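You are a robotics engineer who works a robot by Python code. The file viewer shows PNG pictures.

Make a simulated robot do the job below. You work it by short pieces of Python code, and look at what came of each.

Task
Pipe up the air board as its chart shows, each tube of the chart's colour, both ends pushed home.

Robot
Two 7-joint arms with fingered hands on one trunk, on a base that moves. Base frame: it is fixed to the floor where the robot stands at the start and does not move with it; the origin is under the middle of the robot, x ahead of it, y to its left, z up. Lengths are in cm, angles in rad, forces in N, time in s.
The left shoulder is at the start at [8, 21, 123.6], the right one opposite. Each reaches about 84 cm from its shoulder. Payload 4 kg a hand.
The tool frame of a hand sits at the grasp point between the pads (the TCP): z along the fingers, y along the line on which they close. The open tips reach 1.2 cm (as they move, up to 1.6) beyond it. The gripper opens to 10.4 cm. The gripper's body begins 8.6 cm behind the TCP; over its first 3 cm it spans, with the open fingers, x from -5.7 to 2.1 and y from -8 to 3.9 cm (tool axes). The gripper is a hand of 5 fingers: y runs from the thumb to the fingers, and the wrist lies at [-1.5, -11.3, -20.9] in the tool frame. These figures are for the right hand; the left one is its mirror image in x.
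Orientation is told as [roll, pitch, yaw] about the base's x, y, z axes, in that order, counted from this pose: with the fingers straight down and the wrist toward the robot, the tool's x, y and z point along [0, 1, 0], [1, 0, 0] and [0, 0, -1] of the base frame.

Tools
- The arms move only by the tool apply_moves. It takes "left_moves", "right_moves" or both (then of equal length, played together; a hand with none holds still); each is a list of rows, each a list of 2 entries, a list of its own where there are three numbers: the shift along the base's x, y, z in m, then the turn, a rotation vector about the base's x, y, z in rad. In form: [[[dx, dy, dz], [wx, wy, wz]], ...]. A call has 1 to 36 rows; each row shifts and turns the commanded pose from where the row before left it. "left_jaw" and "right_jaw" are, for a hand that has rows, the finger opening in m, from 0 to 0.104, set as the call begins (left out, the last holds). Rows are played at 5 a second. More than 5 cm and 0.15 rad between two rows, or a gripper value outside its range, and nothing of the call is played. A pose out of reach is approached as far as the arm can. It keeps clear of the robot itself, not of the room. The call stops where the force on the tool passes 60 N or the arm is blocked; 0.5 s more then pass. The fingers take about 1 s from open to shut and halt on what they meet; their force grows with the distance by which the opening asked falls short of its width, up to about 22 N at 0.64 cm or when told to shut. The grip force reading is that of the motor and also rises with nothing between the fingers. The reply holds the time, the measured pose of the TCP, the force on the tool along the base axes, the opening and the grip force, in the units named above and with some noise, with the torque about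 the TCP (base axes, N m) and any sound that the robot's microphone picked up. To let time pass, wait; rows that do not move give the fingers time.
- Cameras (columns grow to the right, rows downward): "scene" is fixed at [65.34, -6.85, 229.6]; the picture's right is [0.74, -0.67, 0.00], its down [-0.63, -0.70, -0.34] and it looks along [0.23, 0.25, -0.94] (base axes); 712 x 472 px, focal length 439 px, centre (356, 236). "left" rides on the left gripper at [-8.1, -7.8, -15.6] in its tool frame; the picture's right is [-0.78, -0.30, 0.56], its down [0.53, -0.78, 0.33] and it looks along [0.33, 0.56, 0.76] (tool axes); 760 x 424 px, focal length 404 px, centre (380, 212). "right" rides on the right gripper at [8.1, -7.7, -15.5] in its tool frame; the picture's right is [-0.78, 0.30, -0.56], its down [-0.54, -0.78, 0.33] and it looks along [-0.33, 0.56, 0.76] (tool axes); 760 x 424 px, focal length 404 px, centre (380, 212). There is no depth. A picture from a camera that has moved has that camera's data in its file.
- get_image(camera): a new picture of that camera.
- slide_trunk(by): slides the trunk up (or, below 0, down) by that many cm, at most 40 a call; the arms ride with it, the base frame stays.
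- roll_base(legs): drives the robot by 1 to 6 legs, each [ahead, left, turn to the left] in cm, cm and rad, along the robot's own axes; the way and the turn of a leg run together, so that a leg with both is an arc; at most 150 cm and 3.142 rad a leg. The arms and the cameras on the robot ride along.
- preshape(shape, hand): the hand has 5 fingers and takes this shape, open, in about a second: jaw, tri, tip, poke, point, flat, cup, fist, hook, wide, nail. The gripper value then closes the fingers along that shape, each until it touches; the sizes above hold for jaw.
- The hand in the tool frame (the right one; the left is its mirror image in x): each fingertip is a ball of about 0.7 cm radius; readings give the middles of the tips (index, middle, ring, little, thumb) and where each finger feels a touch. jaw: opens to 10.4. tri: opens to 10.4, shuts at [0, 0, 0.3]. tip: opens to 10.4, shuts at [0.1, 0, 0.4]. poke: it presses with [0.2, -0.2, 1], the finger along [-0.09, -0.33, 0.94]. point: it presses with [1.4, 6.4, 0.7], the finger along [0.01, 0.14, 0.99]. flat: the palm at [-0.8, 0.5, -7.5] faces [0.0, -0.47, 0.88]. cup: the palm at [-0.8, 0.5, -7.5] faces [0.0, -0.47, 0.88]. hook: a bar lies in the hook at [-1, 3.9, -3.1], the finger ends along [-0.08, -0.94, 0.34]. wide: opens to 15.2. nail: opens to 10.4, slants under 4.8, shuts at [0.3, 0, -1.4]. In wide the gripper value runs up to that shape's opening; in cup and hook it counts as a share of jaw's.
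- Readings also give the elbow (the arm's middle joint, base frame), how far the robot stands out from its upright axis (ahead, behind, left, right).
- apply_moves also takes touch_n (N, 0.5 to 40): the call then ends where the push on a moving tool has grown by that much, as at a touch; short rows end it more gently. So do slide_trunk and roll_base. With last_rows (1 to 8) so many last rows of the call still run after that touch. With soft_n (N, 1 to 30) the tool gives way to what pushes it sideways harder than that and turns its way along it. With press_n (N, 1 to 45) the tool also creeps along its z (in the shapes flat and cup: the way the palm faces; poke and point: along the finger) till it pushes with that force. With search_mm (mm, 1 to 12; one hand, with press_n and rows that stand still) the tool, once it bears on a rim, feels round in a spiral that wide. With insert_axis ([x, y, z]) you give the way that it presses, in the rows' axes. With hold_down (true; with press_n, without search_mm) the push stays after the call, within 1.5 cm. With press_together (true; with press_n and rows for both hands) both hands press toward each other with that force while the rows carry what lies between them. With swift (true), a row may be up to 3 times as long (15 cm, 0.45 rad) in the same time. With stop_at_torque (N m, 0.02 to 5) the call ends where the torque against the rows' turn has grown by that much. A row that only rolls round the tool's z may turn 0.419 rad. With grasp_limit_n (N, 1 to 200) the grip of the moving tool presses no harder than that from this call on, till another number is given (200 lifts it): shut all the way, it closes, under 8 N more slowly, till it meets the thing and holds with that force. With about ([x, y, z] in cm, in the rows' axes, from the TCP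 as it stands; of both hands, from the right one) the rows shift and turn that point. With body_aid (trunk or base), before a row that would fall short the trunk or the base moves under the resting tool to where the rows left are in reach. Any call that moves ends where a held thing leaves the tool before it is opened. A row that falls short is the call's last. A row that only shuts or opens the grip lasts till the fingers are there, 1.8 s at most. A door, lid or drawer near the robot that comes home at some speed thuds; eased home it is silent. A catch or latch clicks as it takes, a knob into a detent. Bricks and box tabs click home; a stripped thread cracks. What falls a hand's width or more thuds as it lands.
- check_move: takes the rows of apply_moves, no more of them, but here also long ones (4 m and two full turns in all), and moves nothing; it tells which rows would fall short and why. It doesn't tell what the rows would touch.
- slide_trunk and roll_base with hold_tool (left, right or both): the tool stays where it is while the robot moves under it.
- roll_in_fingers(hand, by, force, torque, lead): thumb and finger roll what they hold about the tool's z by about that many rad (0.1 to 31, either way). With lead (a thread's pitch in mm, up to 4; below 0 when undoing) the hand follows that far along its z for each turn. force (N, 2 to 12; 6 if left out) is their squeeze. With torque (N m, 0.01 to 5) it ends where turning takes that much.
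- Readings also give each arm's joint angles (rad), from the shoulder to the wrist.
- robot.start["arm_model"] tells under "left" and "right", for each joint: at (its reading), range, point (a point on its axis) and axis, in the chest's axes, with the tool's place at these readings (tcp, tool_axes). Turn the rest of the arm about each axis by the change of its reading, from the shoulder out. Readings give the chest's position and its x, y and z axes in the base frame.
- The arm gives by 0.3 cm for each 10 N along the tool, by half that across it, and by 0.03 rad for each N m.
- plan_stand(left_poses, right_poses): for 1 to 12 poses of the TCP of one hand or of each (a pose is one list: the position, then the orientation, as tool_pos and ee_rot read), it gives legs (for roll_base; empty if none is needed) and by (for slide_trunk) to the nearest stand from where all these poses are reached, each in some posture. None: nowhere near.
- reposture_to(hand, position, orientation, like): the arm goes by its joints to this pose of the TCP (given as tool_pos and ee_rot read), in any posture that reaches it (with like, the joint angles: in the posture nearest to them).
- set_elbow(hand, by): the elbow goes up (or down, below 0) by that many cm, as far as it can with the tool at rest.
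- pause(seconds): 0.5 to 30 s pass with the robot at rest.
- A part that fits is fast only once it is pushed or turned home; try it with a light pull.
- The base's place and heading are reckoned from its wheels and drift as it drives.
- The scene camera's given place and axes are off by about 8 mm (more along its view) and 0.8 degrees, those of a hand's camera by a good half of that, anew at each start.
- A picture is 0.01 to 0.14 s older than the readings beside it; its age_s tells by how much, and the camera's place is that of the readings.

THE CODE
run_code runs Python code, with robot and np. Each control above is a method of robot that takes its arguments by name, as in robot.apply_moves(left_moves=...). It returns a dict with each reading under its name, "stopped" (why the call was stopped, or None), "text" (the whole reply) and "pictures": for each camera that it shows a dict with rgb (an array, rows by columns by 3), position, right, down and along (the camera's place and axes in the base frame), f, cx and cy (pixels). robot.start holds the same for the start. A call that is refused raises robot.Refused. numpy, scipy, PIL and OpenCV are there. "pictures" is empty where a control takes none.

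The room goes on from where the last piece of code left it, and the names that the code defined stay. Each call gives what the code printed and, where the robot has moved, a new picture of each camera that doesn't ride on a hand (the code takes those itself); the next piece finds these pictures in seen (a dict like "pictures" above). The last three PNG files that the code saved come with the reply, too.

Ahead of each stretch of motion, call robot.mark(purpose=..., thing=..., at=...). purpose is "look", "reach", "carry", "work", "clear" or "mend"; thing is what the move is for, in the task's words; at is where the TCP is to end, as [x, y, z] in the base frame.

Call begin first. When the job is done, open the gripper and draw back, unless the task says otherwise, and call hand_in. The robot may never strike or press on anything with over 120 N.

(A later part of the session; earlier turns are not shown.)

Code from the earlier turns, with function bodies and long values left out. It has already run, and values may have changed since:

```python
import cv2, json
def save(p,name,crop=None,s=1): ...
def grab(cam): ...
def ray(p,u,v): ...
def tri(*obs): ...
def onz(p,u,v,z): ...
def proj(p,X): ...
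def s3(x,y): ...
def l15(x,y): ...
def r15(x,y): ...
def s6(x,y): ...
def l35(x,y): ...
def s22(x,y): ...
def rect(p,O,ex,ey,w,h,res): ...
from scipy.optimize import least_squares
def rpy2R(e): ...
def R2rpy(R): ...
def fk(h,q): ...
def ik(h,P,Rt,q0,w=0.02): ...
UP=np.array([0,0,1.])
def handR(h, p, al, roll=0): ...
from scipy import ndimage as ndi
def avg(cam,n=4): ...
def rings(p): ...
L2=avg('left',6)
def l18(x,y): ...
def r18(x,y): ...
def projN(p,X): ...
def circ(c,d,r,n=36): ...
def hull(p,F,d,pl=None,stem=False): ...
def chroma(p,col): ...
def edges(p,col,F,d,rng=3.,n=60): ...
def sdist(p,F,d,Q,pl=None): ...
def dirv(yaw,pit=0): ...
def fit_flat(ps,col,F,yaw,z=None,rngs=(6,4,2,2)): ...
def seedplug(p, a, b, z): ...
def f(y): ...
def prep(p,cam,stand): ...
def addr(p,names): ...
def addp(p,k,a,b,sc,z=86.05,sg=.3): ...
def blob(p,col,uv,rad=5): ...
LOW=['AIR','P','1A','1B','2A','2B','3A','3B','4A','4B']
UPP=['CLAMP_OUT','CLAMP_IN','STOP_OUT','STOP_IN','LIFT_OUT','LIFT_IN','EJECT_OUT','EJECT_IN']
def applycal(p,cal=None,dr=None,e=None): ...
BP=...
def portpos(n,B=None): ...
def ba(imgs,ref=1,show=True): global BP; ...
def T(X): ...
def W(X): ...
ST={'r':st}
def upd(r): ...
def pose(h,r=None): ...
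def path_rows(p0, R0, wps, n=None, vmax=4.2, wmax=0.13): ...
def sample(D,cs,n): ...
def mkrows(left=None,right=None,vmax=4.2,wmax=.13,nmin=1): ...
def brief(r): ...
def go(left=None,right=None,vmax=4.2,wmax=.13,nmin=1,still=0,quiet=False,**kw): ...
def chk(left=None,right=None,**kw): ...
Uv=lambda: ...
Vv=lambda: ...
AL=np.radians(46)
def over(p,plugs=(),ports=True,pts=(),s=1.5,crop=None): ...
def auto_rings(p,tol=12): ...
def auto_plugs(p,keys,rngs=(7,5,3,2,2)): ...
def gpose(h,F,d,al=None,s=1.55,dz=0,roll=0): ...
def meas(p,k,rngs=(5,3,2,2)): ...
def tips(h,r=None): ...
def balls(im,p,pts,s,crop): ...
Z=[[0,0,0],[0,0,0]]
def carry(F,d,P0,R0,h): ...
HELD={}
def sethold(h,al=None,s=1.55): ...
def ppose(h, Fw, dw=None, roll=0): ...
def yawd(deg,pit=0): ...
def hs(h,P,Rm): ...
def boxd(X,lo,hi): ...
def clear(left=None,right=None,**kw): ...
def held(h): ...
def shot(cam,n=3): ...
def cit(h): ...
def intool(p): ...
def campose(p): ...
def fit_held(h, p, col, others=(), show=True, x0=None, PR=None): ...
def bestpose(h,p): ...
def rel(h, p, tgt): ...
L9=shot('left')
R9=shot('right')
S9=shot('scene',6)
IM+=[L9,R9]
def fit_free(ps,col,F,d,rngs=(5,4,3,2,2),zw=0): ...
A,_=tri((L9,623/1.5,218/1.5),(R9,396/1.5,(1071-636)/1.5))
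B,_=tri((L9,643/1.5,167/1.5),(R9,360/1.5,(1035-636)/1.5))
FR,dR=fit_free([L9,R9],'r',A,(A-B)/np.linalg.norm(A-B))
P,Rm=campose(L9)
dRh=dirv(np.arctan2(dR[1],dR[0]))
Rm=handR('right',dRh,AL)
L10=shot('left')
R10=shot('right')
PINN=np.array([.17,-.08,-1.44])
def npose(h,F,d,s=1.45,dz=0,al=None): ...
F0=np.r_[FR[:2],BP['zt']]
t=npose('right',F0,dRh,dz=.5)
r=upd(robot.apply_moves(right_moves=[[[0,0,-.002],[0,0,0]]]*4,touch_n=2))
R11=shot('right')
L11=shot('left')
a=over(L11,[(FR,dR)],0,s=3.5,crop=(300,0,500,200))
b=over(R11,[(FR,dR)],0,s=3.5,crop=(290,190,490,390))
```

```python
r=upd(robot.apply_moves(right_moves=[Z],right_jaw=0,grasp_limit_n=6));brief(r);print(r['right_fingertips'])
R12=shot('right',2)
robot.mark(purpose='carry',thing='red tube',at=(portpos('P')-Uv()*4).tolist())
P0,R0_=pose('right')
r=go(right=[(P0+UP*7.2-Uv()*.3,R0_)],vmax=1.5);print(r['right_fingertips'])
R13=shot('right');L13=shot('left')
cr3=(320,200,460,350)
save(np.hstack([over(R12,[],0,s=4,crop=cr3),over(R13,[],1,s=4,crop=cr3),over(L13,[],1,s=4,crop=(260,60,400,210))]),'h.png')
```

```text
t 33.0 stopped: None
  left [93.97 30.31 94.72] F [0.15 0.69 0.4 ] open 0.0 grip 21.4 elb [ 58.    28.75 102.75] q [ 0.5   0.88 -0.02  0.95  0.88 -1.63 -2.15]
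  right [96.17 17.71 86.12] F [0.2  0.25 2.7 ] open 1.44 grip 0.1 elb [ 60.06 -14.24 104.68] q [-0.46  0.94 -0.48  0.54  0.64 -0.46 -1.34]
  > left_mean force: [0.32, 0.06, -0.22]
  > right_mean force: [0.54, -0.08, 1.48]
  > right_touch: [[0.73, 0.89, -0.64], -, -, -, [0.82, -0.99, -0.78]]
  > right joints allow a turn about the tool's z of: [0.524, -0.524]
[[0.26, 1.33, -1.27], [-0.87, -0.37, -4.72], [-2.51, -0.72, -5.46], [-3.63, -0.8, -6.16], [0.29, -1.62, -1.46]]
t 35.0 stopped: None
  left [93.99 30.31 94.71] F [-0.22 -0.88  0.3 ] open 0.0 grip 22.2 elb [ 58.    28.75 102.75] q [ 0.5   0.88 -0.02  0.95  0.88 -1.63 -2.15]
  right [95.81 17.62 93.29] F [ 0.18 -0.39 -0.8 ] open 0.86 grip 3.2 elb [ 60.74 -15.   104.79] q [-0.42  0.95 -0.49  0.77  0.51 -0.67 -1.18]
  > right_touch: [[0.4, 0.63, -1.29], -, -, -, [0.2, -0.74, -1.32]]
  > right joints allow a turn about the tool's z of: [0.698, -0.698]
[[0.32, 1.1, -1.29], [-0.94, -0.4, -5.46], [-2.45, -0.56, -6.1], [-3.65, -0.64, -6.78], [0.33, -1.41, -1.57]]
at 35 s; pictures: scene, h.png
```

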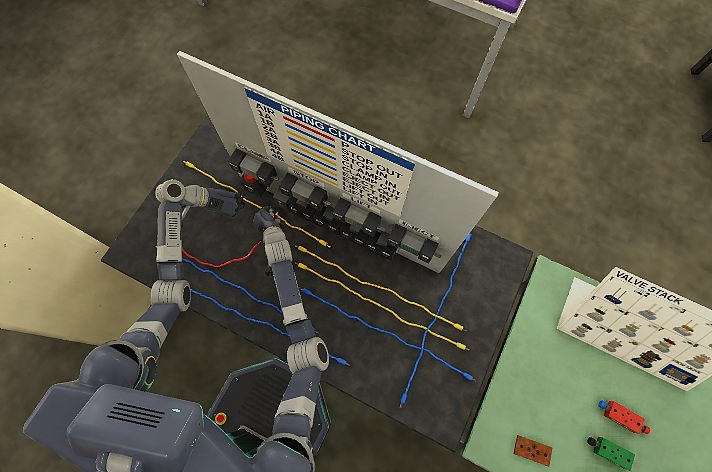

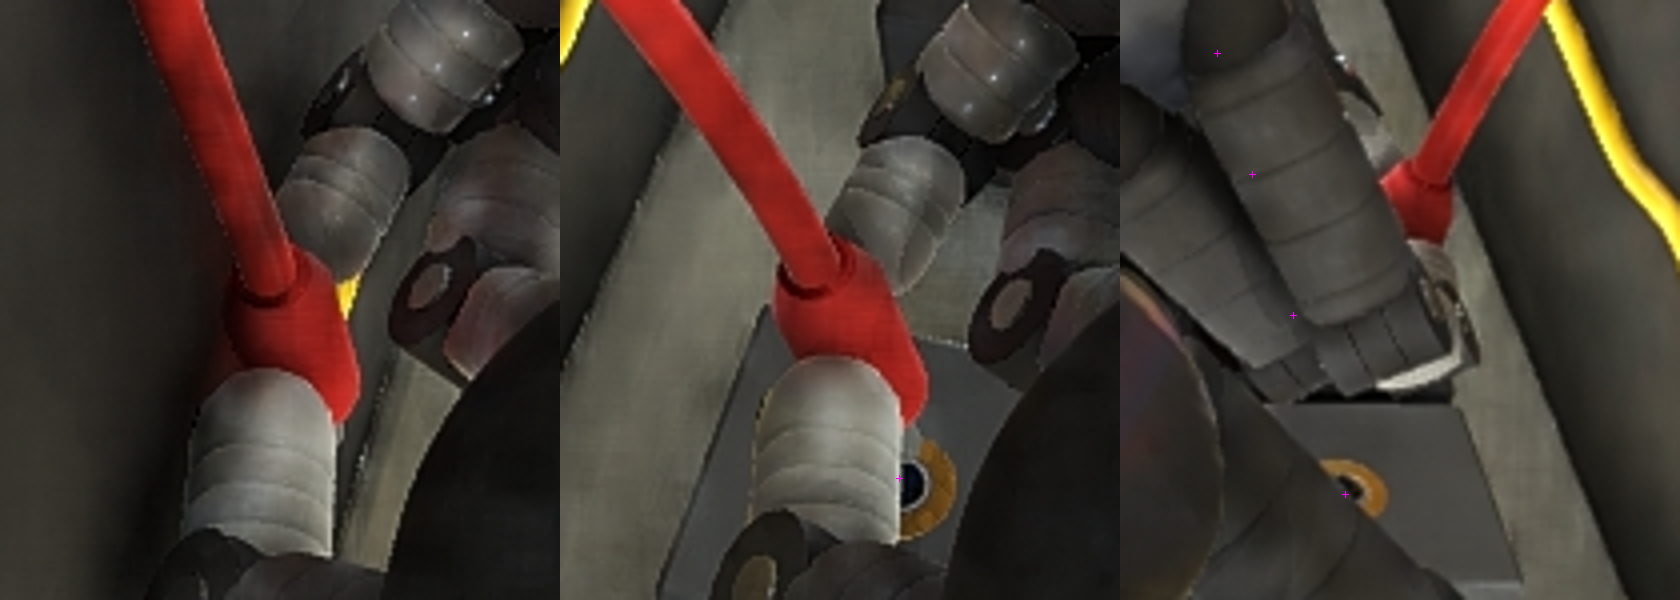

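```python
RR=[.8]
def ring_edges(p,n,rng=4.,shift=np.zeros(2)):
    X=portpos(n)
    if (X-p['position'])@p['along']<5: return None
    C=projN(p,circ(X,Uv(),RR[0],48))+shift;c=proj(p,X)+shift
    if 'or' not in p:
        im=p['rgb'].astype(np.float32);hsv=cv2.cvtColor(p['rgb'],cv2.COLOR_RGB2HSV).astype(float)
        p['or']=im[...,0]-im[...,2];p['orm']=((hsv[...,0]>=10)&(hsv[...,0]<=23)&(hsv[...,1]>110)&(hsv[...,2]>45)).astype(np.float32)
    out=[]
    for i in range(48):
        e=C[(i+1)%48]-C[i-1];nn=np.array([e[1],-e[0]]);nn/=np.linalg.norm(nn)
        if nn@(C[i]-c)<0: nn=-nn
        s=np.arange(-rng-1.25,rng+1.26,.25);P=C[i]+np.outer(s,nn)-.5
        if P.min()<0 or P[:,0].max()>758 or P[:,1].max()>422: continue
        v=ndi.map_coordinates(p['or'],[P[:,1],P[:,0]],order=1);m=ndi.map_coordinates(p['orm'],[P[:,1],P[:,0]],order=1);g=(v[:-10]-v[10:])*(m[:-10]>.5);k=int(np.argmax(g))
        if g[k]<25 or v[k+10]>.45*v[k]: continue
        th=(v[k]+v[k+10])/2;j=k+np.argmax(v[k:]<th);fr=(v[j-1]-th)/(v[j-1]-v[j]);out.append(np.r_[nn,s[j-1]+fr*.25+nn@shift])
    return np.array(out) if len(out)>=12 else None
def ring_obs(p,verbose=False):
    applycal(p);p['obs']={k:v for k,v in p['obs'].items() if k not in LOW+UPP};rad=[]
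    for n in LOW+UPP:
        sh=np.zeros(2);ok=False
        for rng in (6,4,2):
            E=ring_edges(p,n,rng,sh)
            if E is None: ok=False;break
            r=least_squares(lambda s:E[:,:2]@s-E[:,2],sh,loss='cauchy',f_scale=.4);sh=r.x;inl=np.abs(r.fun)<.6;ok=True
        if ok and inl.sum()>=14 and np.linalg.eigvalsh(E[inl,:2].T@E[inl,:2])[0]>2.5:
            c=proj(p,portpos(n))+sh;p['obs'][n]=(c[0],c[1],.25 if inl.sum()>34 else .5)
            if verbose: print(n,sh,inl.sum(),'rad err px %.2f'%np.median(-r.fun))
    return [k for k in p['obs'] if k in LOW+UPP]
for k,q in zip(['STOP_OUT','2A','1B','CLAMP_IN'],rings(L2)):
    C=projN(L2,circ(portpos(k),Uv(),1.,48));e=cv2.fitEllipse(C.astype(np.float32));print(k,q[2]/e[1][0],q[3]/e[1][1])
```

```text
STOP_OUT 0.8251809236316504 0.8018475163972636
2A 0.8966946549720092 0.7931871791649346
1B 0.8852720502203546 0.8007914056279131
CLAMP_IN 0.8260995601870254 0.8086988257782108
at 35 s; pictures: none, as the robot has not moved
```

```python
def refine(p,verbose=True):
    ks=ring_obs(p)
    if not ks: print(p['cam'],'no rings');return p
    O=np.array([p['obs'][k] for k in ks]);X=np.array([portpos(k) for k in ks])
    def f(e): applycal(p,e=e);return np.r_[((projN(p,X)-O[:,:2])/O[:,2:]).ravel(),e[:3]/.08,e[3:]/.0012]
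    r=least_squares(f,np.zeros(6),loss='soft_l1',f_scale=2,x_scale=[1,1,1,.01,.01,.01]);f(r.x)
    if verbose: print(p['cam'],ks,'e',T(r.x[:3]),'res %.2f'%np.abs(projN(p,X)-O[:,:2]).max())
    return p
def fit_held(h,p,col,others=(),show=True,x0=None,PR=None):
    H=HELD[h];d0=handR(h,Uv(),H['al']).T@Uv();n0=handR(h,Uv(),H['al']).T@UP;yv=np.array([0,1.,0])
    c0=H['c0'];ps=[intool(p)]
    for q in others:
        P,Rm=PR or campose(p);q=dict(q);q['position']=Rm.T@(q['position']-P)
        for k in ('right','down','along'): q[k]=Rm.T@q[k]
        ps.append(q)
    def mk(x):
        d=d0*np.cos(x[0])+np.sin(x[0])*n0+x[1]*yv;d/=np.linalg.norm(d);return c0+x[2]*n0+x[3]*yv+x[4]*d,d
    s0=H.get('s',1.5);x=np.array(H.get('x',[.08,0,0,0,s0]) if x0 is None else x0,float)
    for rng in (5,4,3,2,2):
        F,d=mk(x);Q=[edges(q,col,F,d,rng,n=90) for q in ps]
        def f(y):
            F,d=mk(y);return np.r_[np.concatenate([sdist(q,F,d,e)/.5 for q,e in zip(ps,Q)]),y[0]/.3,y[1]/.06,y[2]/.1,y[3]/.07,(y[4]-s0)/.15]
        def rho(z):
            m=len(z)-5;o=np.vstack([np.log1p(z),1/(1+z),-1/(1+z)**2]);o[0,m:]=z[m:];o[1,m:]=1;o[2,m:]=0;return o
        r=least_squares(f,x,loss=rho,f_scale=1.5 if rng>2 else 1);x=r.x
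    F,d=mk(x)
    if show: print(h,'pitch %.1f yaw %.1f up %.2f lat %.2f s %.2f'%(np.degrees(x[0]),np.degrees(x[1]),*x[2:]),[len(q) for q in Q],'res %.2f'%np.median(np.abs(r.fun)*.5))
    return F,d,x
refine(R13);refine(L13)
HELD['right']=dict(al=AL,s=1.45,c0=np.array([.3,-.08,-1.32]))
F,d,x=fit_held('right',R13,'r')
F,d,x=fit_held('right',R13,'r',[L13])
P,Rm=campose(R13);print('F',T(P+Rm@F),'d',T(Rm@d),'tip',T(P+Rm@(F+1.4*d)),'port',T(portpos('P')))
save(np.hstack([over(R13,[(P+Rm@F,Rm@d)],1,s=5,crop=cr3),over(L13,[(P+Rm@F,Rm@d)],1,s=5,crop=(260,60,400,210))]),'h.png')
```

```text
right ['AIR', 'P', '1A', 'CLAMP_OUT'] e [ 0.04  0.1  -0.05] res 0.59
left ['AIR', 'P', 'STOP_OUT', 'STOP_IN'] e [-0.06  0.14  0.01] res 0.28
right pitch 9.5 yaw -2.3 up 0.04 lat -0.01 s 1.34 [58] res 0.12
right pitch 9.5 yaw -2.4 up 0.01 lat 0.04 s 1.44 [58, 27] res 0.18
F [96.16 17.57 94.25] d [ 0.99 -0.01  0.16] tip [97.55 17.56 94.48] port [100.12  18.12  94.06]
at 35 s; pictures: h.png
```

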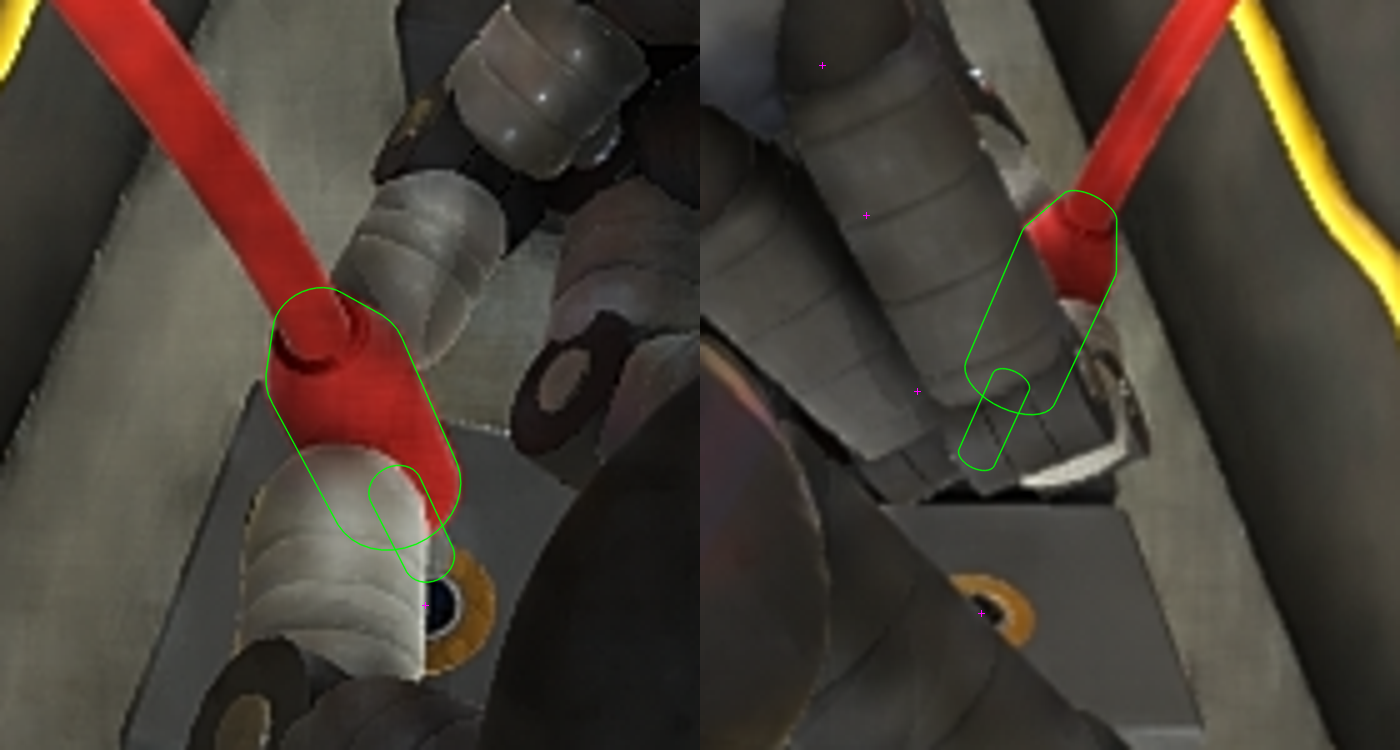

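```python
HELD['right'].update(F=F,d=d,x=x)
def status(h,p,col,port,others=(),pic=True):
    F,d,x=fit_held(h,p,col,others);HELD[h].update(F=F,d=d,x=x);P,Rm=campose(p);Fw=P+Rm@F;dw=Rm@d;e=T(Fw+1.4*dw)-T(portpos(port));dt=T(dw)
    print(' tip-port',e,'dir yaw %.1f pitch %.1f'%(np.degrees(dt[1]),np.degrees(dt[2])));return Fw,dw
t=rel('right',R13,ppose('right',portpos('P')-Uv()*1.9))
robot.mark(purpose='carry',thing='red tube',at=t[0].tolist())
r=go(right=[t],vmax=1.2,wmax=.06)
R14=refine(shot('right'));L14=refine(shot('left'))
pw=status('right',R14,'r','P',[L14])
save(np.hstack([over(R14,[pw],1,s=5,crop=cr3),over(L14,[pw],1,s=5,crop=(260,60,400,210))]),'h.png')
```

```text
t 36.1 stopped: None
  left [93.99 30.31 94.71] F [ 0.95 -0.89 -0.3 ] open 0.0 grip 22.4 elb [ 58.    28.75 102.75] q [ 0.5   0.88 -0.02  0.95  0.88 -1.63 -2.15]
  right [97.83 18.24 93.03] F [ 0.13  0.06 -0.5 ] open 0.86 grip 3.3 elb [ 63.09 -12.41 109.77] q [-0.47  1.16 -0.42  0.41  0.74 -0.71 -1.37]
  > right_touch: [[0.47, 0.56, -1.21], -, -, -, [0.3, -0.67, -1.38]]
  > right joints allow a turn about the tool's z of: [1.745, -0.175]
right ['AIR', 'P', '1A', 'CLAMP_OUT', 'CLAMP_IN'] e [0.05 0.04 0.08] res 0.24
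left ['AIR', '2A', '2B', '3A', 'STOP_OUT', 'STOP_IN'] e [-0.06  0.15  0.02] res 0.16
right pitch 13.7 yaw -2.2 up -0.00 lat 0.03 s 1.45 [59, 41] res 0.19
 tip-port [-0.32  0.09  0.04] dir yaw 0.3 pitch 4.5
at 36 s; pictures: scene, h.png
```

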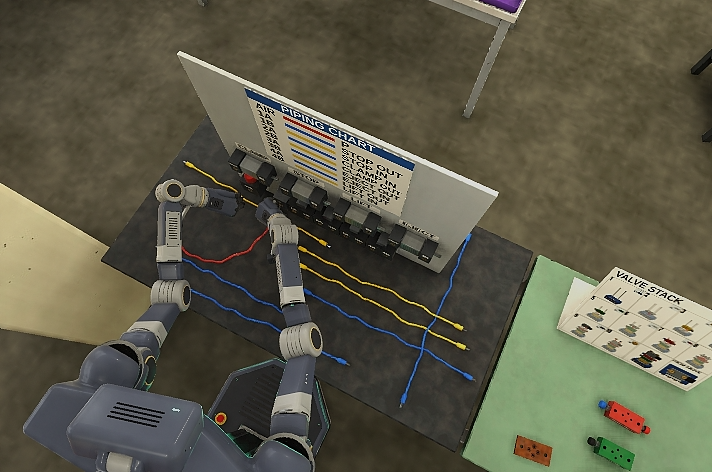

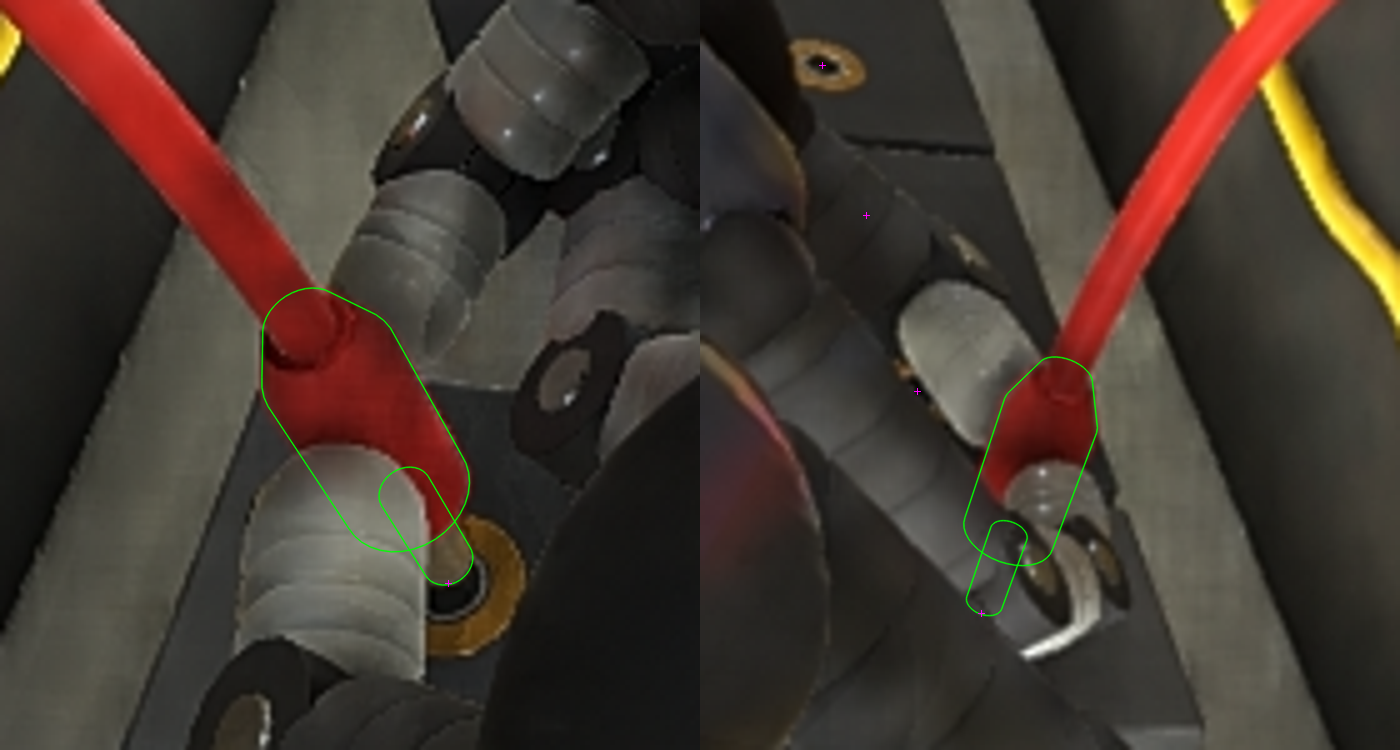

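```python
robot.mark(purpose='work',thing='red tube into P',at=(portpos('P')-Uv()*.5).tolist())
def rowsT(*ds): return [[(W(np.array(d,float))/100).tolist(),[0,0,0]] for d in ds]
r=upd(robot.apply_moves(right_moves=rowsT([.2,-.09,-.03],[.25,0,.0],[.25,0,.04],[.25,0,.04],[.25,0,.04]),touch_n=3));brief(r)
R15=refine(shot('right'));L15=refine(shot('left'))
pw=status('right',R15,'r','P',[L15])
save(np.hstack([over(R15,[pw],1,s=5,crop=cr3),over(L15,[pw],1,s=5,crop=(260,60,400,210))]),'h.png')
```

```text
t 37.7 stopped: stopped in row 5 (right hand): the force on the tool changed by as much as was asked; the commanded pose now lies on the row's line, as far along as the tool got
  left [94.01 30.31 94.72] F [ 0.12 -0.26 -0.3 ] open 0.0 grip 21.8 elb [ 58.    28.75 102.75] q [ 0.5   0.88 -0.02  0.95  0.88 -1.63 -2.15]
  right [98.65 18.24 92.99] F [ 1.32 -1.03 -0.5 ] open 0.76 grip 4.4 elb [ 63.14 -11.88 110.88] q [-0.48  1.2  -0.4   0.34  0.77 -0.69 -1.42]
  > right_touch: [[0.33, 0.51, -1.17], -, -, -, [0.29, -0.79, -1.34]]
  > right joints allow a turn about the tool's z of: [1.745, -0.175]
  > stopped in row 5 (right hand): the force on the tool changed by as much as was asked; the commanded pose now lies on the row's line, as far along as the tool got
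right ['AIR', 'P', '1A', 'CLAMP_OUT', 'CLAMP_IN'] e [-0.08  0.07 -0.12] res 0.31
left ['AIR', '1B', '2A', '2B', '3A', 'STOP_OUT', 'STOP_IN'] e [-0.05  0.14  0.02] res 0.32
right pitch 15.7 yaw -0.8 up -0.11 lat -0.05 s 1.30 [60, 45] res 0.20
 tip-port [ 0.28 -0.02  0.07] dir yaw 1.6 pitch 6.6
at 38 s; pictures: scene, h.png
```

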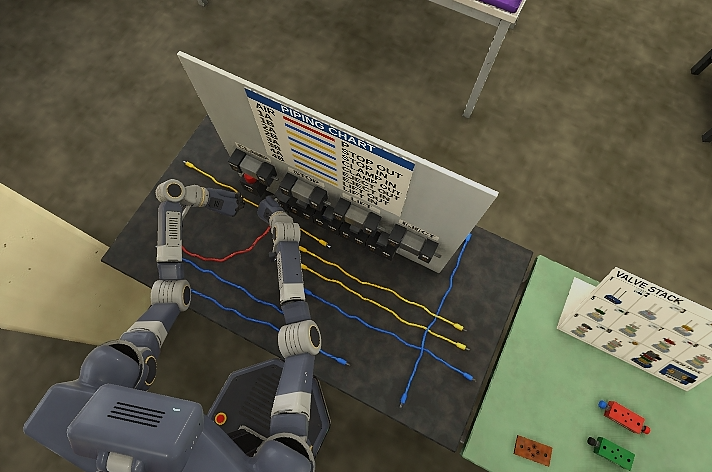

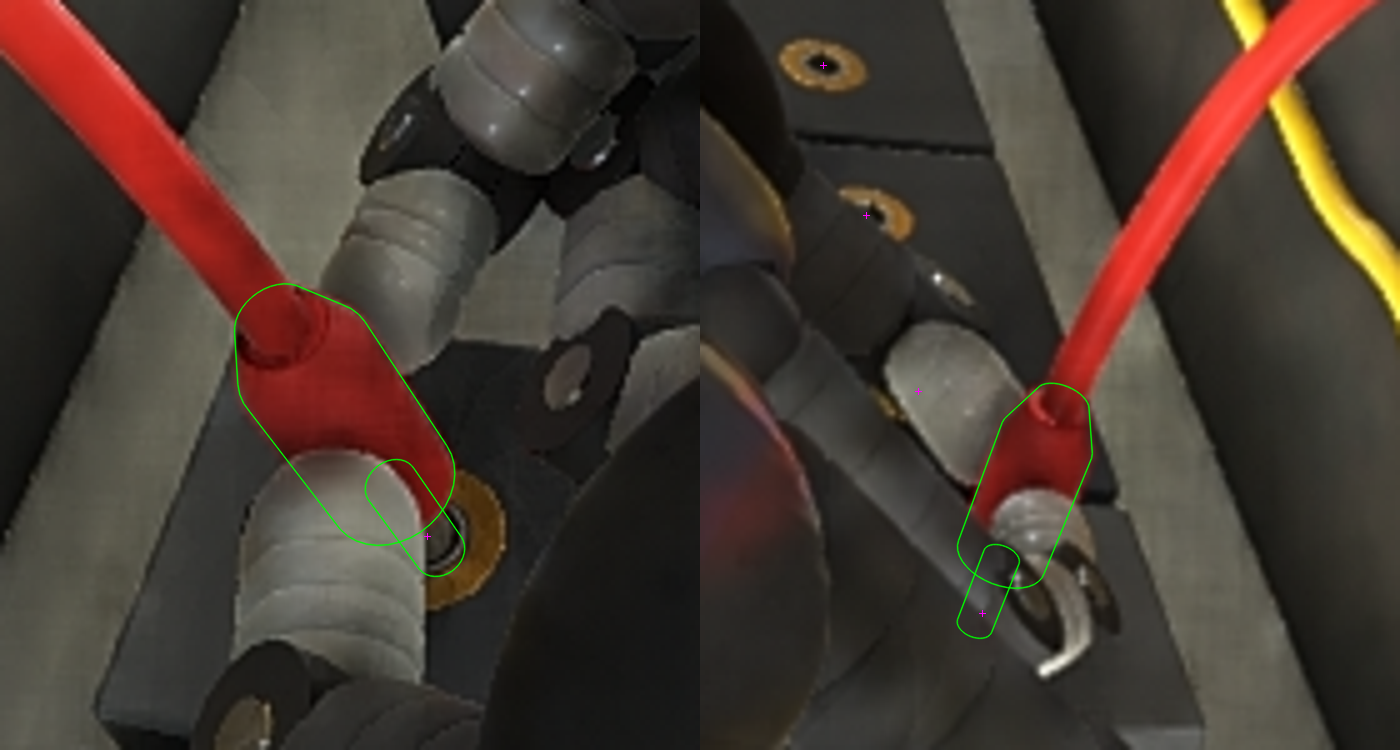

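```python
r=upd(robot.apply_moves(right_moves=rowsT([0,.04,.14],[0,.03,.13]),right_jaw=0,grasp_limit_n=14));brief(r)
r=upd(robot.apply_moves(right_moves=rowsT(*[[.2,0,0]]*8),touch_n=14));brief(r)
R16=refine(shot('right'));L16=refine(shot('left'))
pw=status('right',R16,'r','P',[L16])
save(np.hstack([over(R16,[pw],1,s=5,crop=cr3),over(L16,[pw],1,s=5,crop=(260,60,400,210))]),'h.png')
```

```text
t 39.2 stopped: None
  left [94.   30.34 94.7 ] F [-0.19  0.07  0.1 ] open 0.0 grip 22.0 elb [ 58.    28.75 102.75] q [ 0.5   0.88 -0.02  0.95  0.88 -1.63 -2.15]
  right [98.63 18.25 93.3 ] F [-0.07 -0.19 -1.6 ] open 0.74 grip 6.3 elb [ 63.41 -12.   110.68] q [-0.48  1.2  -0.4   0.35  0.76 -0.7  -1.41]
  > right_touch: [[0.22, 0.54, -1.03], -, -, -, [0.34, -0.94, -1.17]]
  > right joints allow a turn about the tool's z of: [1.745, -0.175]
t 41.1 stopped: stopped in row 7 (right hand): the force on the tool changed by as much as was asked; the commanded pose now lies on the row's line, as far along as the tool got
  left [93.86 30.27 94.76] F [ 0.09 -0.03 -0.1 ] open 0.0 grip 22.5 elb [ 57.66  28.9  102.91] q [ 0.5   0.88 -0.02  0.95  0.88 -1.63 -2.16]
  right [99.2  18.37 93.35] F [-6.67 -2.42  1.1 ] open 0.64 grip 14.1 elb [ 63.54 -10.94 112.51] q [-0.5   1.25 -0.37  0.22  0.81 -0.67 -1.5 ]
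  > right_touch: [[0.07, 0.38, -0.89], -, [-3.26, 0.91, -3.84], -, [0.13, -0.84, -0.66]]
  > right joints allow a turn about the tool's z of: [1.571, 0.0]
  > stopped in row 7 (right hand): the force on the tool changed by as much as was asked; the commanded pose now lies on the row's line, as far along as the tool got
right ['AIR', 'P', '1A', 'CLAMP_OUT', 'CLAMP_IN'] e [0.05 0.04 0.01] res 0.22
left ['AIR', '1B', '2A', '2B', '3A', '3B', 'STOP_OUT'] e [ 0.06  0.21 -0.08] res 0.37
right pitch 15.7 yaw -3.2 up -0.44 lat -0.07 s 0.98 [60, 53] res 0.22
 tip-port [0.46 0.02 0.04] dir yaw -0.3 pitch 6.7
at 41 s; pictures: scene, h.png
```

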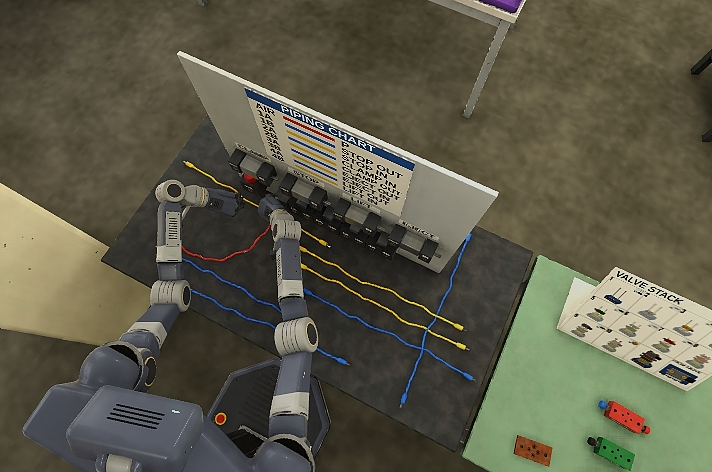

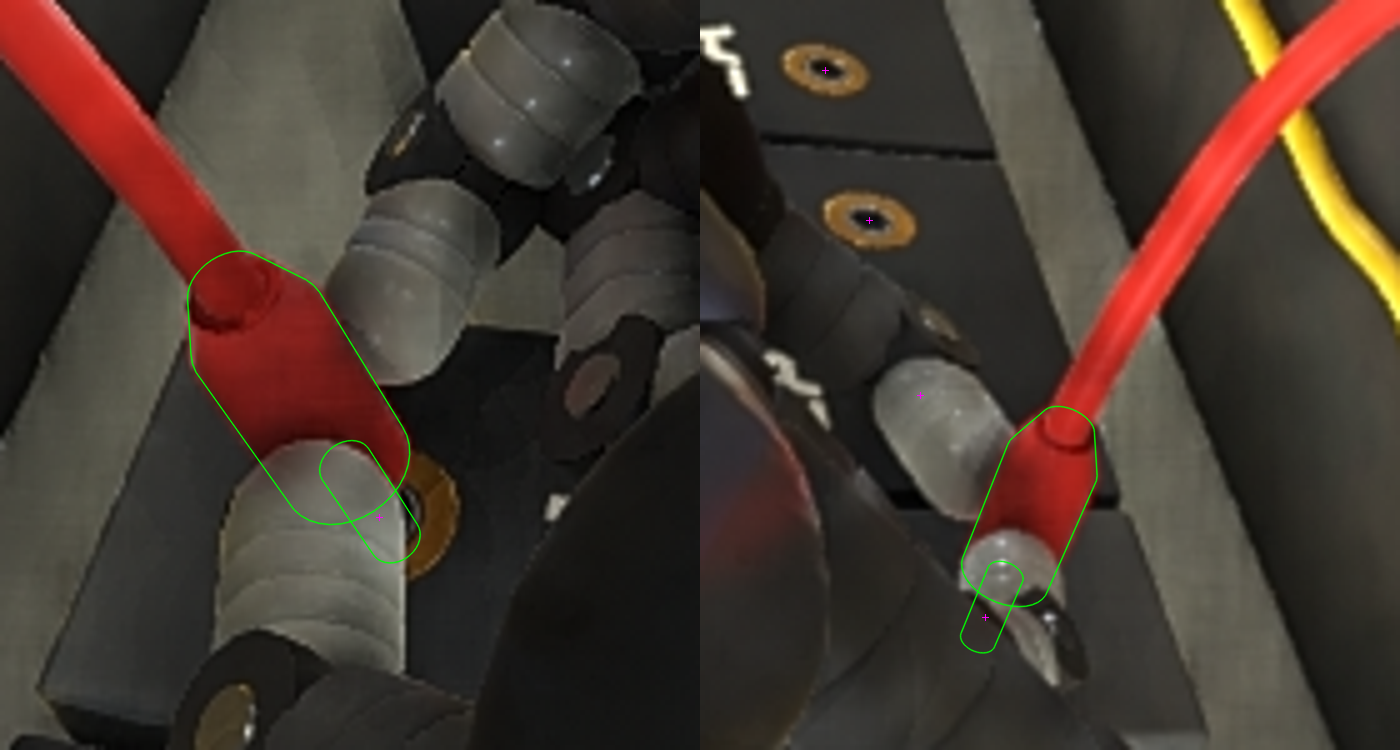

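```python
print(ST['r']['right_fingertips'],ST['r']['right_wrist_torque'])
save(np.vstack([over(L16,[],0,s=2.2,crop=(100,0,500,300)),over(R16,[],0,s=2.2,crop=(200,120,600,424))]),'h.png')
save(np.hstack([over(R13,[],0,s=16,crop=(390,300,430,340)),over(L16,[],0,s=16,crop=(274,84,314,124))]),'c.png')
```

```text
[[0.38, 0.93, -1.39], [-0.89, -0.23, -5.81], [-2.55, -0.49, -6.51], [-3.66, -0.51, -7.02], [0.35, -1.39, -1.44]] [0.08, -0.12, -0.01]
at 41 s; pictures: h.png, c.png
```

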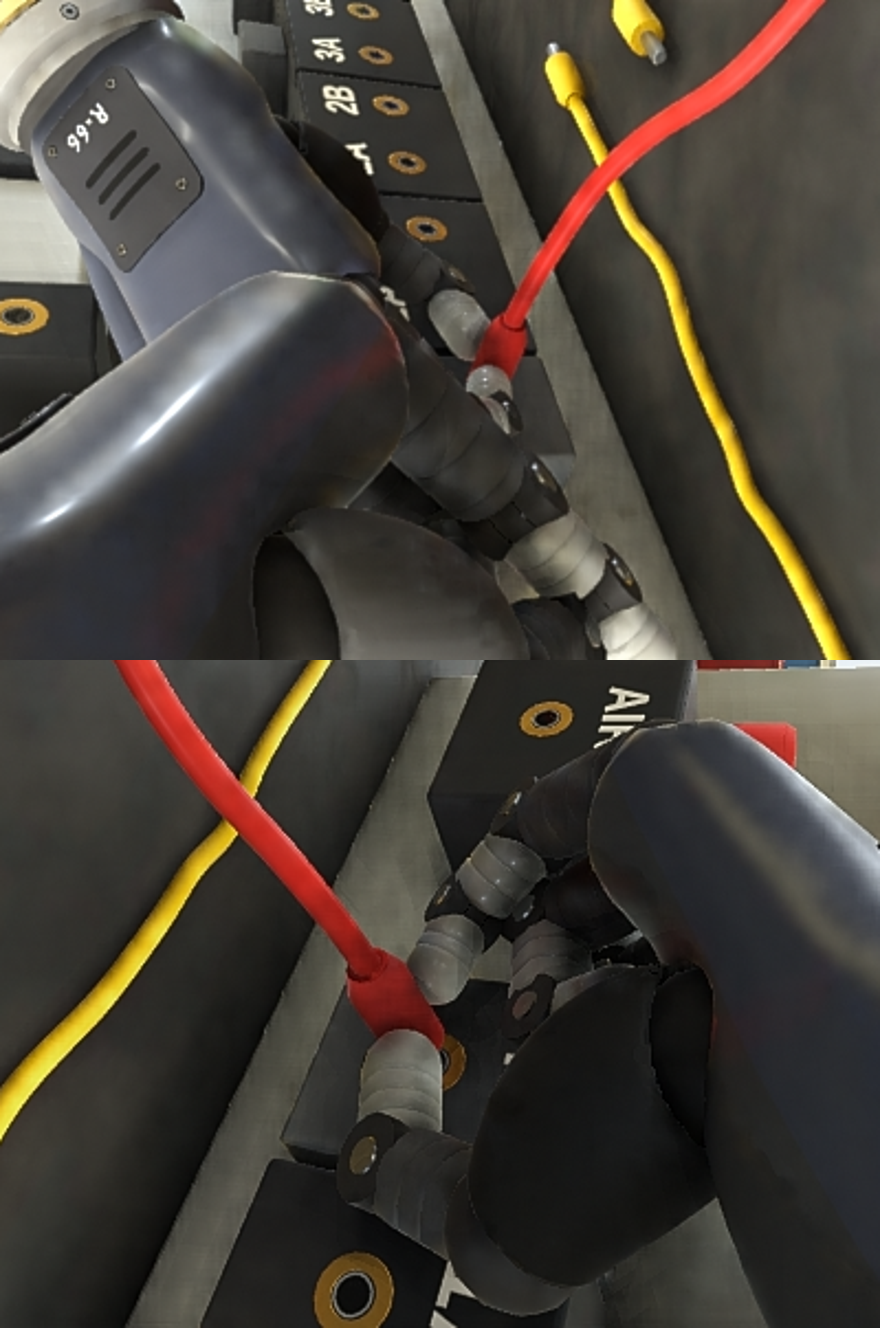

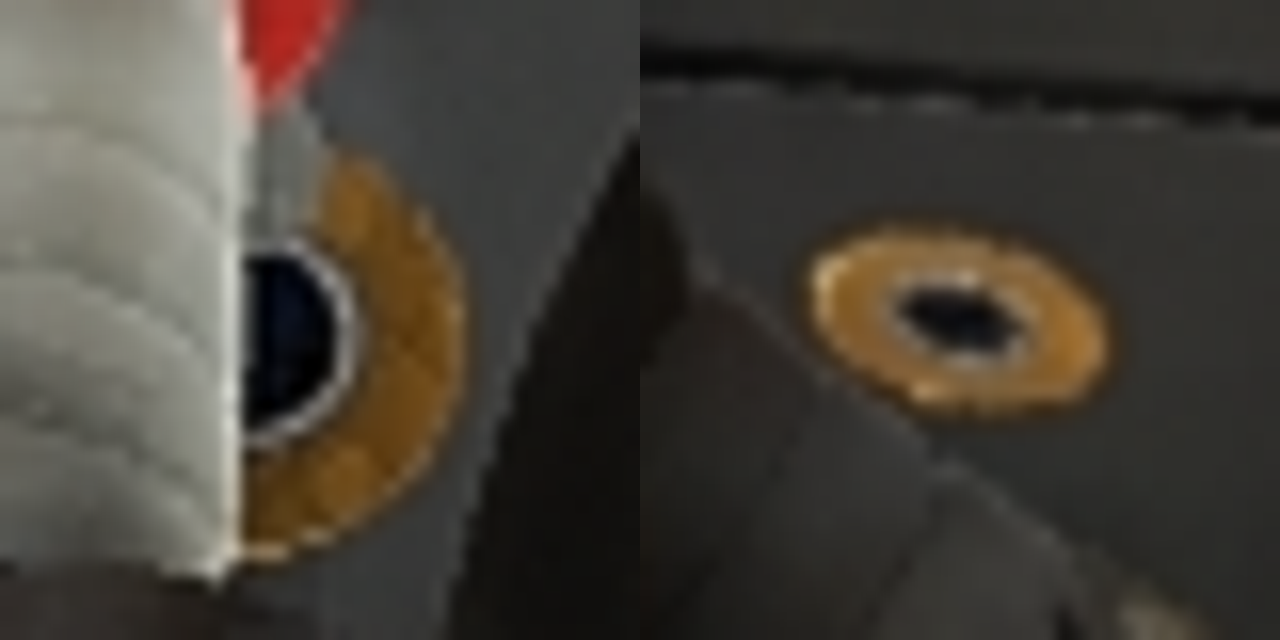

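```python
def neck(h,X,al,roll=0):
    Rm=handR(h,Uv(),al,roll);return (X-Rm@(PINN*[1 if h=='right' else -1,1,1]),Rm)
robot.mark(purpose='work',thing='red tube into P',at=(portpos('P')-Uv()*4).tolist())
r=upd(robot.apply_moves(right_moves=[Z],right_jaw=.021));brief(r)
R17=refine(shot('right',2));L17=refine(shot('left',2))
Fp,dp=fit_free([R17,L17],'r',*pw);print(T(Fp+1.4*dp)-T(portpos('P')))
save(np.hstack([over(R17,[(Fp,dp)],1,s=4,crop=cr3),over(L17,[(Fp,dp)],1,s=4,crop=(260,60,400,210))]),'h.png')
```

```text
t 43.2 stopped: None
  left [93.87 30.3  94.72] F [ 0.21 -0.29 -0.7 ] open 0.0 grip 21.9 elb [ 57.42  28.68 102.86] q [ 0.5   0.88 -0.02  0.95  0.88 -1.63 -2.15]
  right [99.14 18.46 93.35] F [-3.55 -0.07 -0.6 ] open 2.16 grip 0.1 elb [ 63.82 -10.98 112.16] q [-0.5   1.24 -0.38  0.25  0.8  -0.67 -1.48]
  > left_mean force: [0.13, 0.09, -0.18]
  > right_mean force: [-2.66, -2.24, 0.13]
  > right_touch: [-, -, [-3.62, 2.13, -3.07], -, -]
  > right joints allow a turn about the tool's z of: [1.571, 0.0]
right ['AIR', 'P', '1A', 'CLAMP_OUT', 'CLAMP_IN'] e [ 0.07  0.12 -0.02] res 0.39
left ['AIR', '1B', '2A', '2B', '3A', '3B', 'STOP_OUT'] e [ 0.05  0.23 -0.09] res 0.30
F [99.2  18.15 93.95] yaw -0.6 pitch 5.6 [42, 46] 0.16
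[0.47 0.01 0.02]
at 43 s; pictures: scene, h.png
```

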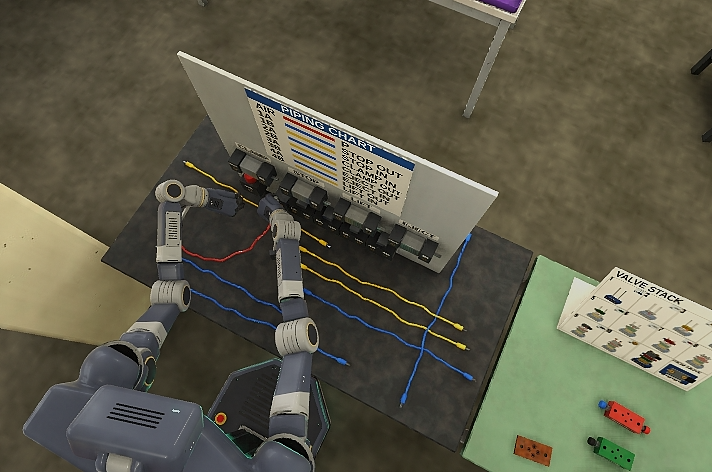

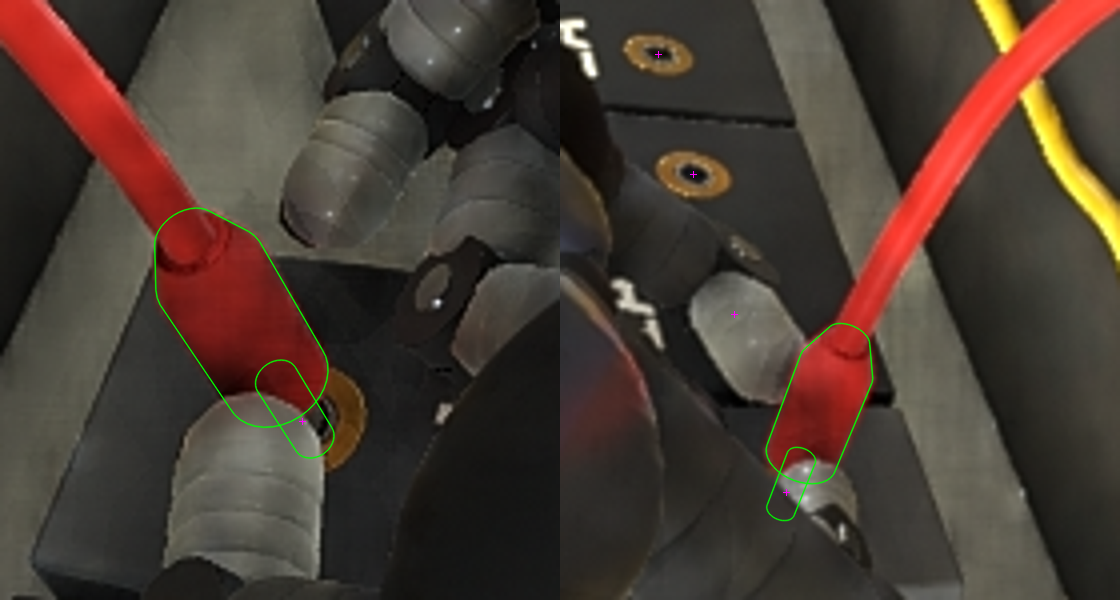

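```python
t=rel('right',R17,neck('right',W([95.25,18.17,93.58]),np.radians(50)))
r=go(right=[t],vmax=1.5,wmax=.08,quiet=True)
r=upd(robot.apply_moves(right_moves=[Z],right_jaw=0,grasp_limit_n=16));brief(r);print(r['right_fingertips'])
R18=refine(shot('right',2));L18=refine(shot('left',2))
Fp,dp=fit_free([R18,L18],'r',Fp,dp);print(T(Fp+1.4*dp)-T(portpos('P')))
save(np.hstack([over(R18,[(Fp,dp)],1,s=4,crop=cr3),over(L18,[(Fp,dp)],1,s=4,crop=(260,60,400,210))]),'h.png')
```

```text
t 46.1 stopped: None
  left [94.04 30.35 94.62] F [ 0.43 -0.27  0.  ] open 0.0 grip 22.1 elb [ 57.42  28.68 102.86] q [ 0.5   0.88 -0.02  0.95  0.88 -1.63 -2.15]
  right [96.65 18.04 92.88] F [-0.16  1.87 -0.1 ] open 0.0 grip 15.8 elb [ 60.43 -15.   104.28] q [-0.43  0.94 -0.51  0.74  0.4  -0.58 -1.08]
  > left_mean force: [-0.25, -0.28, 0.09]
  > right_mean force: [-0.33, 0.05, -0.12]
  > right joints allow a turn about the tool's z of: [0.524, -0.698]
[[0.44, 0.48, -1.38], [-0.85, -0.42, -4.94], [-2.53, -0.66, -5.69], [-3.75, -0.75, -6.21], [0.32, -1.08, -1.43]]
right ['AIR', 'P', '1A', 'CLAMP_OUT'] e [-0.06  0.16  0.06] res 0.35
left ['AIR', 'STOP_OUT', 'STOP_IN'] e [0.09 0.18 0.09] res 0.13
F [99.23 18.05 93.95] yaw 3.1 pitch 6.1 [26, 15] 0.08
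[0.49 0.   0.03]
at 46 s; pictures: scene, h.png
```

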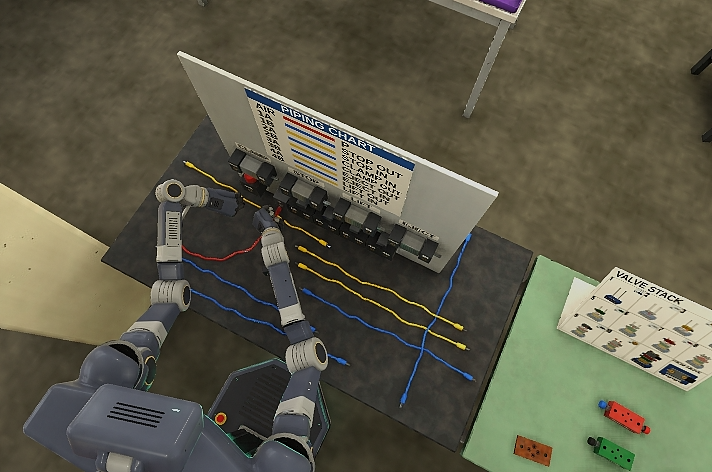

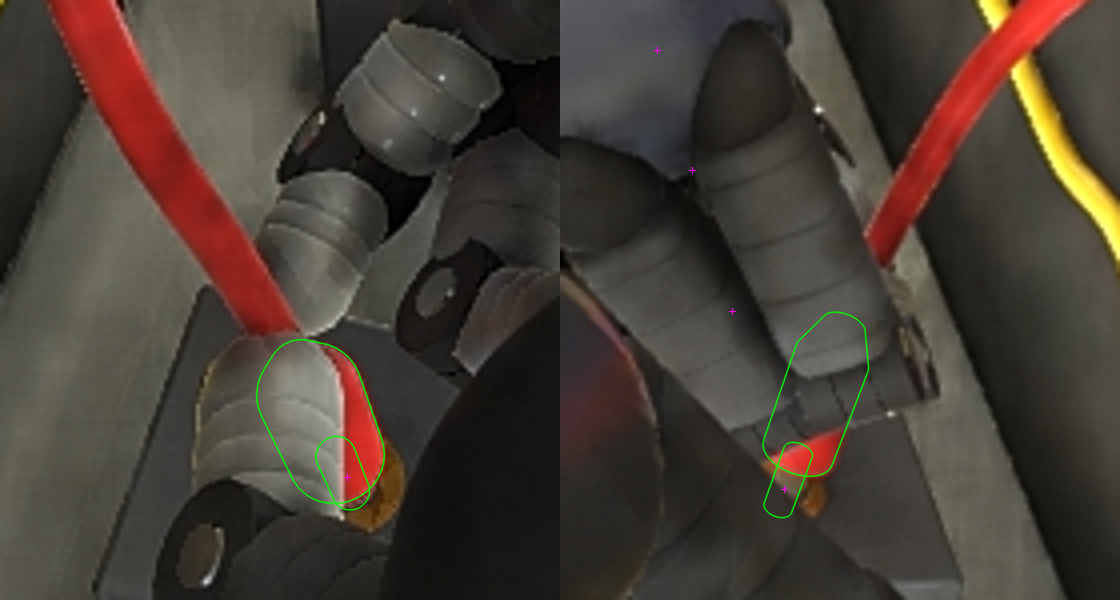

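```python
P,Rm=campose(R18);mid=T(P+Rm@np.array([.38,-.28,-1.4]));print(mid)
dv=BP['vp']-mid[1];dz=BP['zl']-mid[2];print(dv,dz)
r=upd(robot.apply_moves(right_moves=rowsT([0,dv/2,dz/2],[.1,dv/2,dz/2],*[[.2,0,0]]*7),touch_n=12));brief(r);print(r['right_fingertips'])
R19=refine(shot('right',2));L19=refine(shot('left',2))
Fp,dp=fit_free([R19,L19],'r',Fp+Uv()*.3,Uv(),rngs=(7,5,3,2,2));print(T(Fp+1.4*dp)-T(portpos('P')))
save(np.hstack([over(R19,[(Fp,dp)],1,s=4,crop=cr3),over(L19,[(Fp,dp)],1,s=4,crop=(260,60,400,210))]),'h.png')
```

```text
[95.36 17.77 93.48]
0.3538328438617029 0.5876963956235386
t 48.8 stopped: stopped in row 9 (right hand): the force on the tool changed by as much as was asked; the commanded pose now lies on the row's line, as far along as the tool got
  left [94.09 30.38 94.81] F [ 0.76  0.04 -0.4 ] open 0.0 grip 22.1 elb [ 57.42  28.68 102.86] q [ 0.5   0.88 -0.02  0.95  0.88 -1.63 -2.15]
  right [97.2  18.5  93.25] F [-5.84 -0.49 -1.2 ] open 0.01 grip 15.9 elb [ 61.06 -14.   105.52] q [-0.45  0.99 -0.51  0.67  0.43 -0.57 -1.11]
  > right joints allow a turn about the tool's z of: [0.524, -0.698]
  > stopped in row 9 (right hand): the force on the tool changed by as much as was asked; the commanded pose now lies on the row's line, as far along as the tool got
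[[0.44, 0.48, -1.38], [-0.95, -0.16, -5.87], [-2.49, -0.46, -6.64], [-3.73, -0.64, -7.01], [0.32, -1.08, -1.43]]
right ['AIR', '1A', 'CLAMP_OUT'] e [ 0.04 -0.03  0.03] res 0.31
left ['AIR', 'STOP_OUT', 'STOP_IN'] e [ 0.07  0.14 -0.09] res 0.08
F [99.36 18.35 94.03] yaw -31.7 pitch 12.1 [12, 9] 0.16
[ 0.4  -0.49  0.26]
at 49 s; pictures: scene, h.png
```

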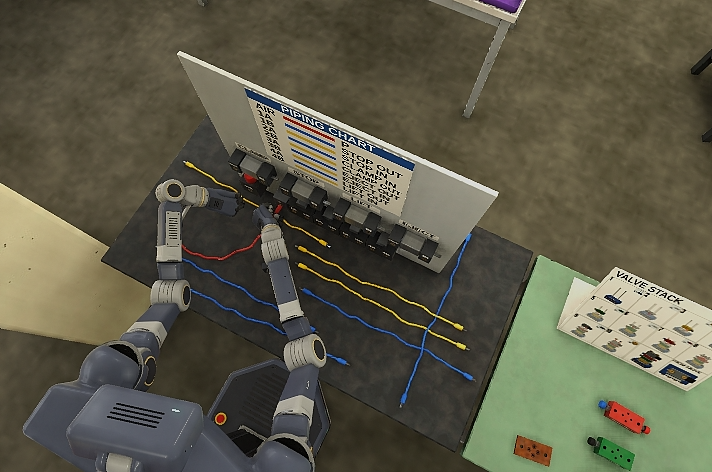

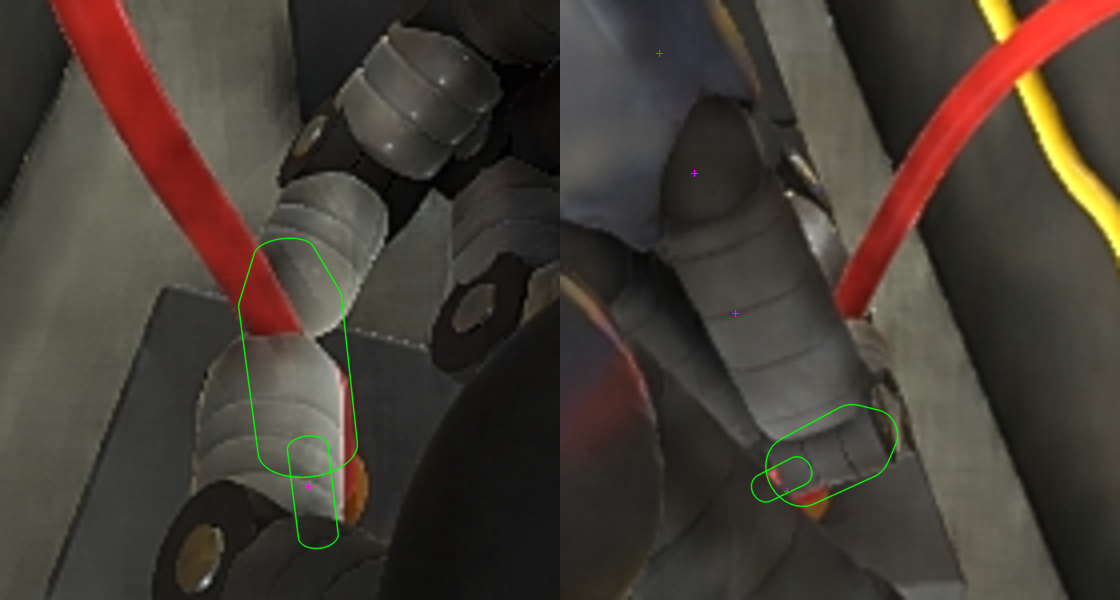

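```python
r=upd(robot.apply_moves(right_moves=[Z]*6,press_n=22,insert_axis=Uv().tolist()));brief(r);print(r['right_fingertips'])
R20=refine(shot('right',2));L20=refine(shot('left',2))
home=(portpos('P'),Uv())
save(np.hstack([over(R20,[home],1,s=4,crop=cr3),over(L20,[home],1,s=4,crop=(260,60,400,210))]),'h.png')
```

```text
t 50.3 stopped: None
  left [93.88 30.3  94.67] F [-0.48 -0.14 -0.6 ] open 0.0 grip 22.1 elb [ 57.88  28.86 103.01] q [ 0.5   0.89 -0.02  0.94  0.88 -1.63 -2.16]
  right [97.92 18.49 93.26] F [-21.48  -2.66   0.6 ] open 0.19 grip 16.0 elb [ 61.6  -13.84 106.18] q [-0.46  1.02 -0.51  0.6   0.49 -0.54 -1.16]
  > left_mean force: [0.24, -0.06, 0.07]
  > right_mean force: [-13.34, -6.31, -0.66]
  > right_touch: [[-0.02, 0.05, -0.92], -, -, -, [-0.01, -0.77, -0.89]]
  > right joints allow a turn about the tool's z of: [0.524, -0.524]
  > heard: snap
[[0.41, 0.42, -1.46], [-0.95, -0.16, -5.87], [-2.49, -0.46, -6.64], [-3.73, -0.64, -7.01], [0.37, -1.04, -1.77]]
right ['AIR', '1A', 'CLAMP_OUT'] e [ 0.06  0.02 -0.04] res 0.24
left ['AIR', '3B', 'STOP_OUT', 'STOP_IN'] e [-0.    0.13 -0.1 ] res 0.41
at 50 s; pictures: scene, h.png
```

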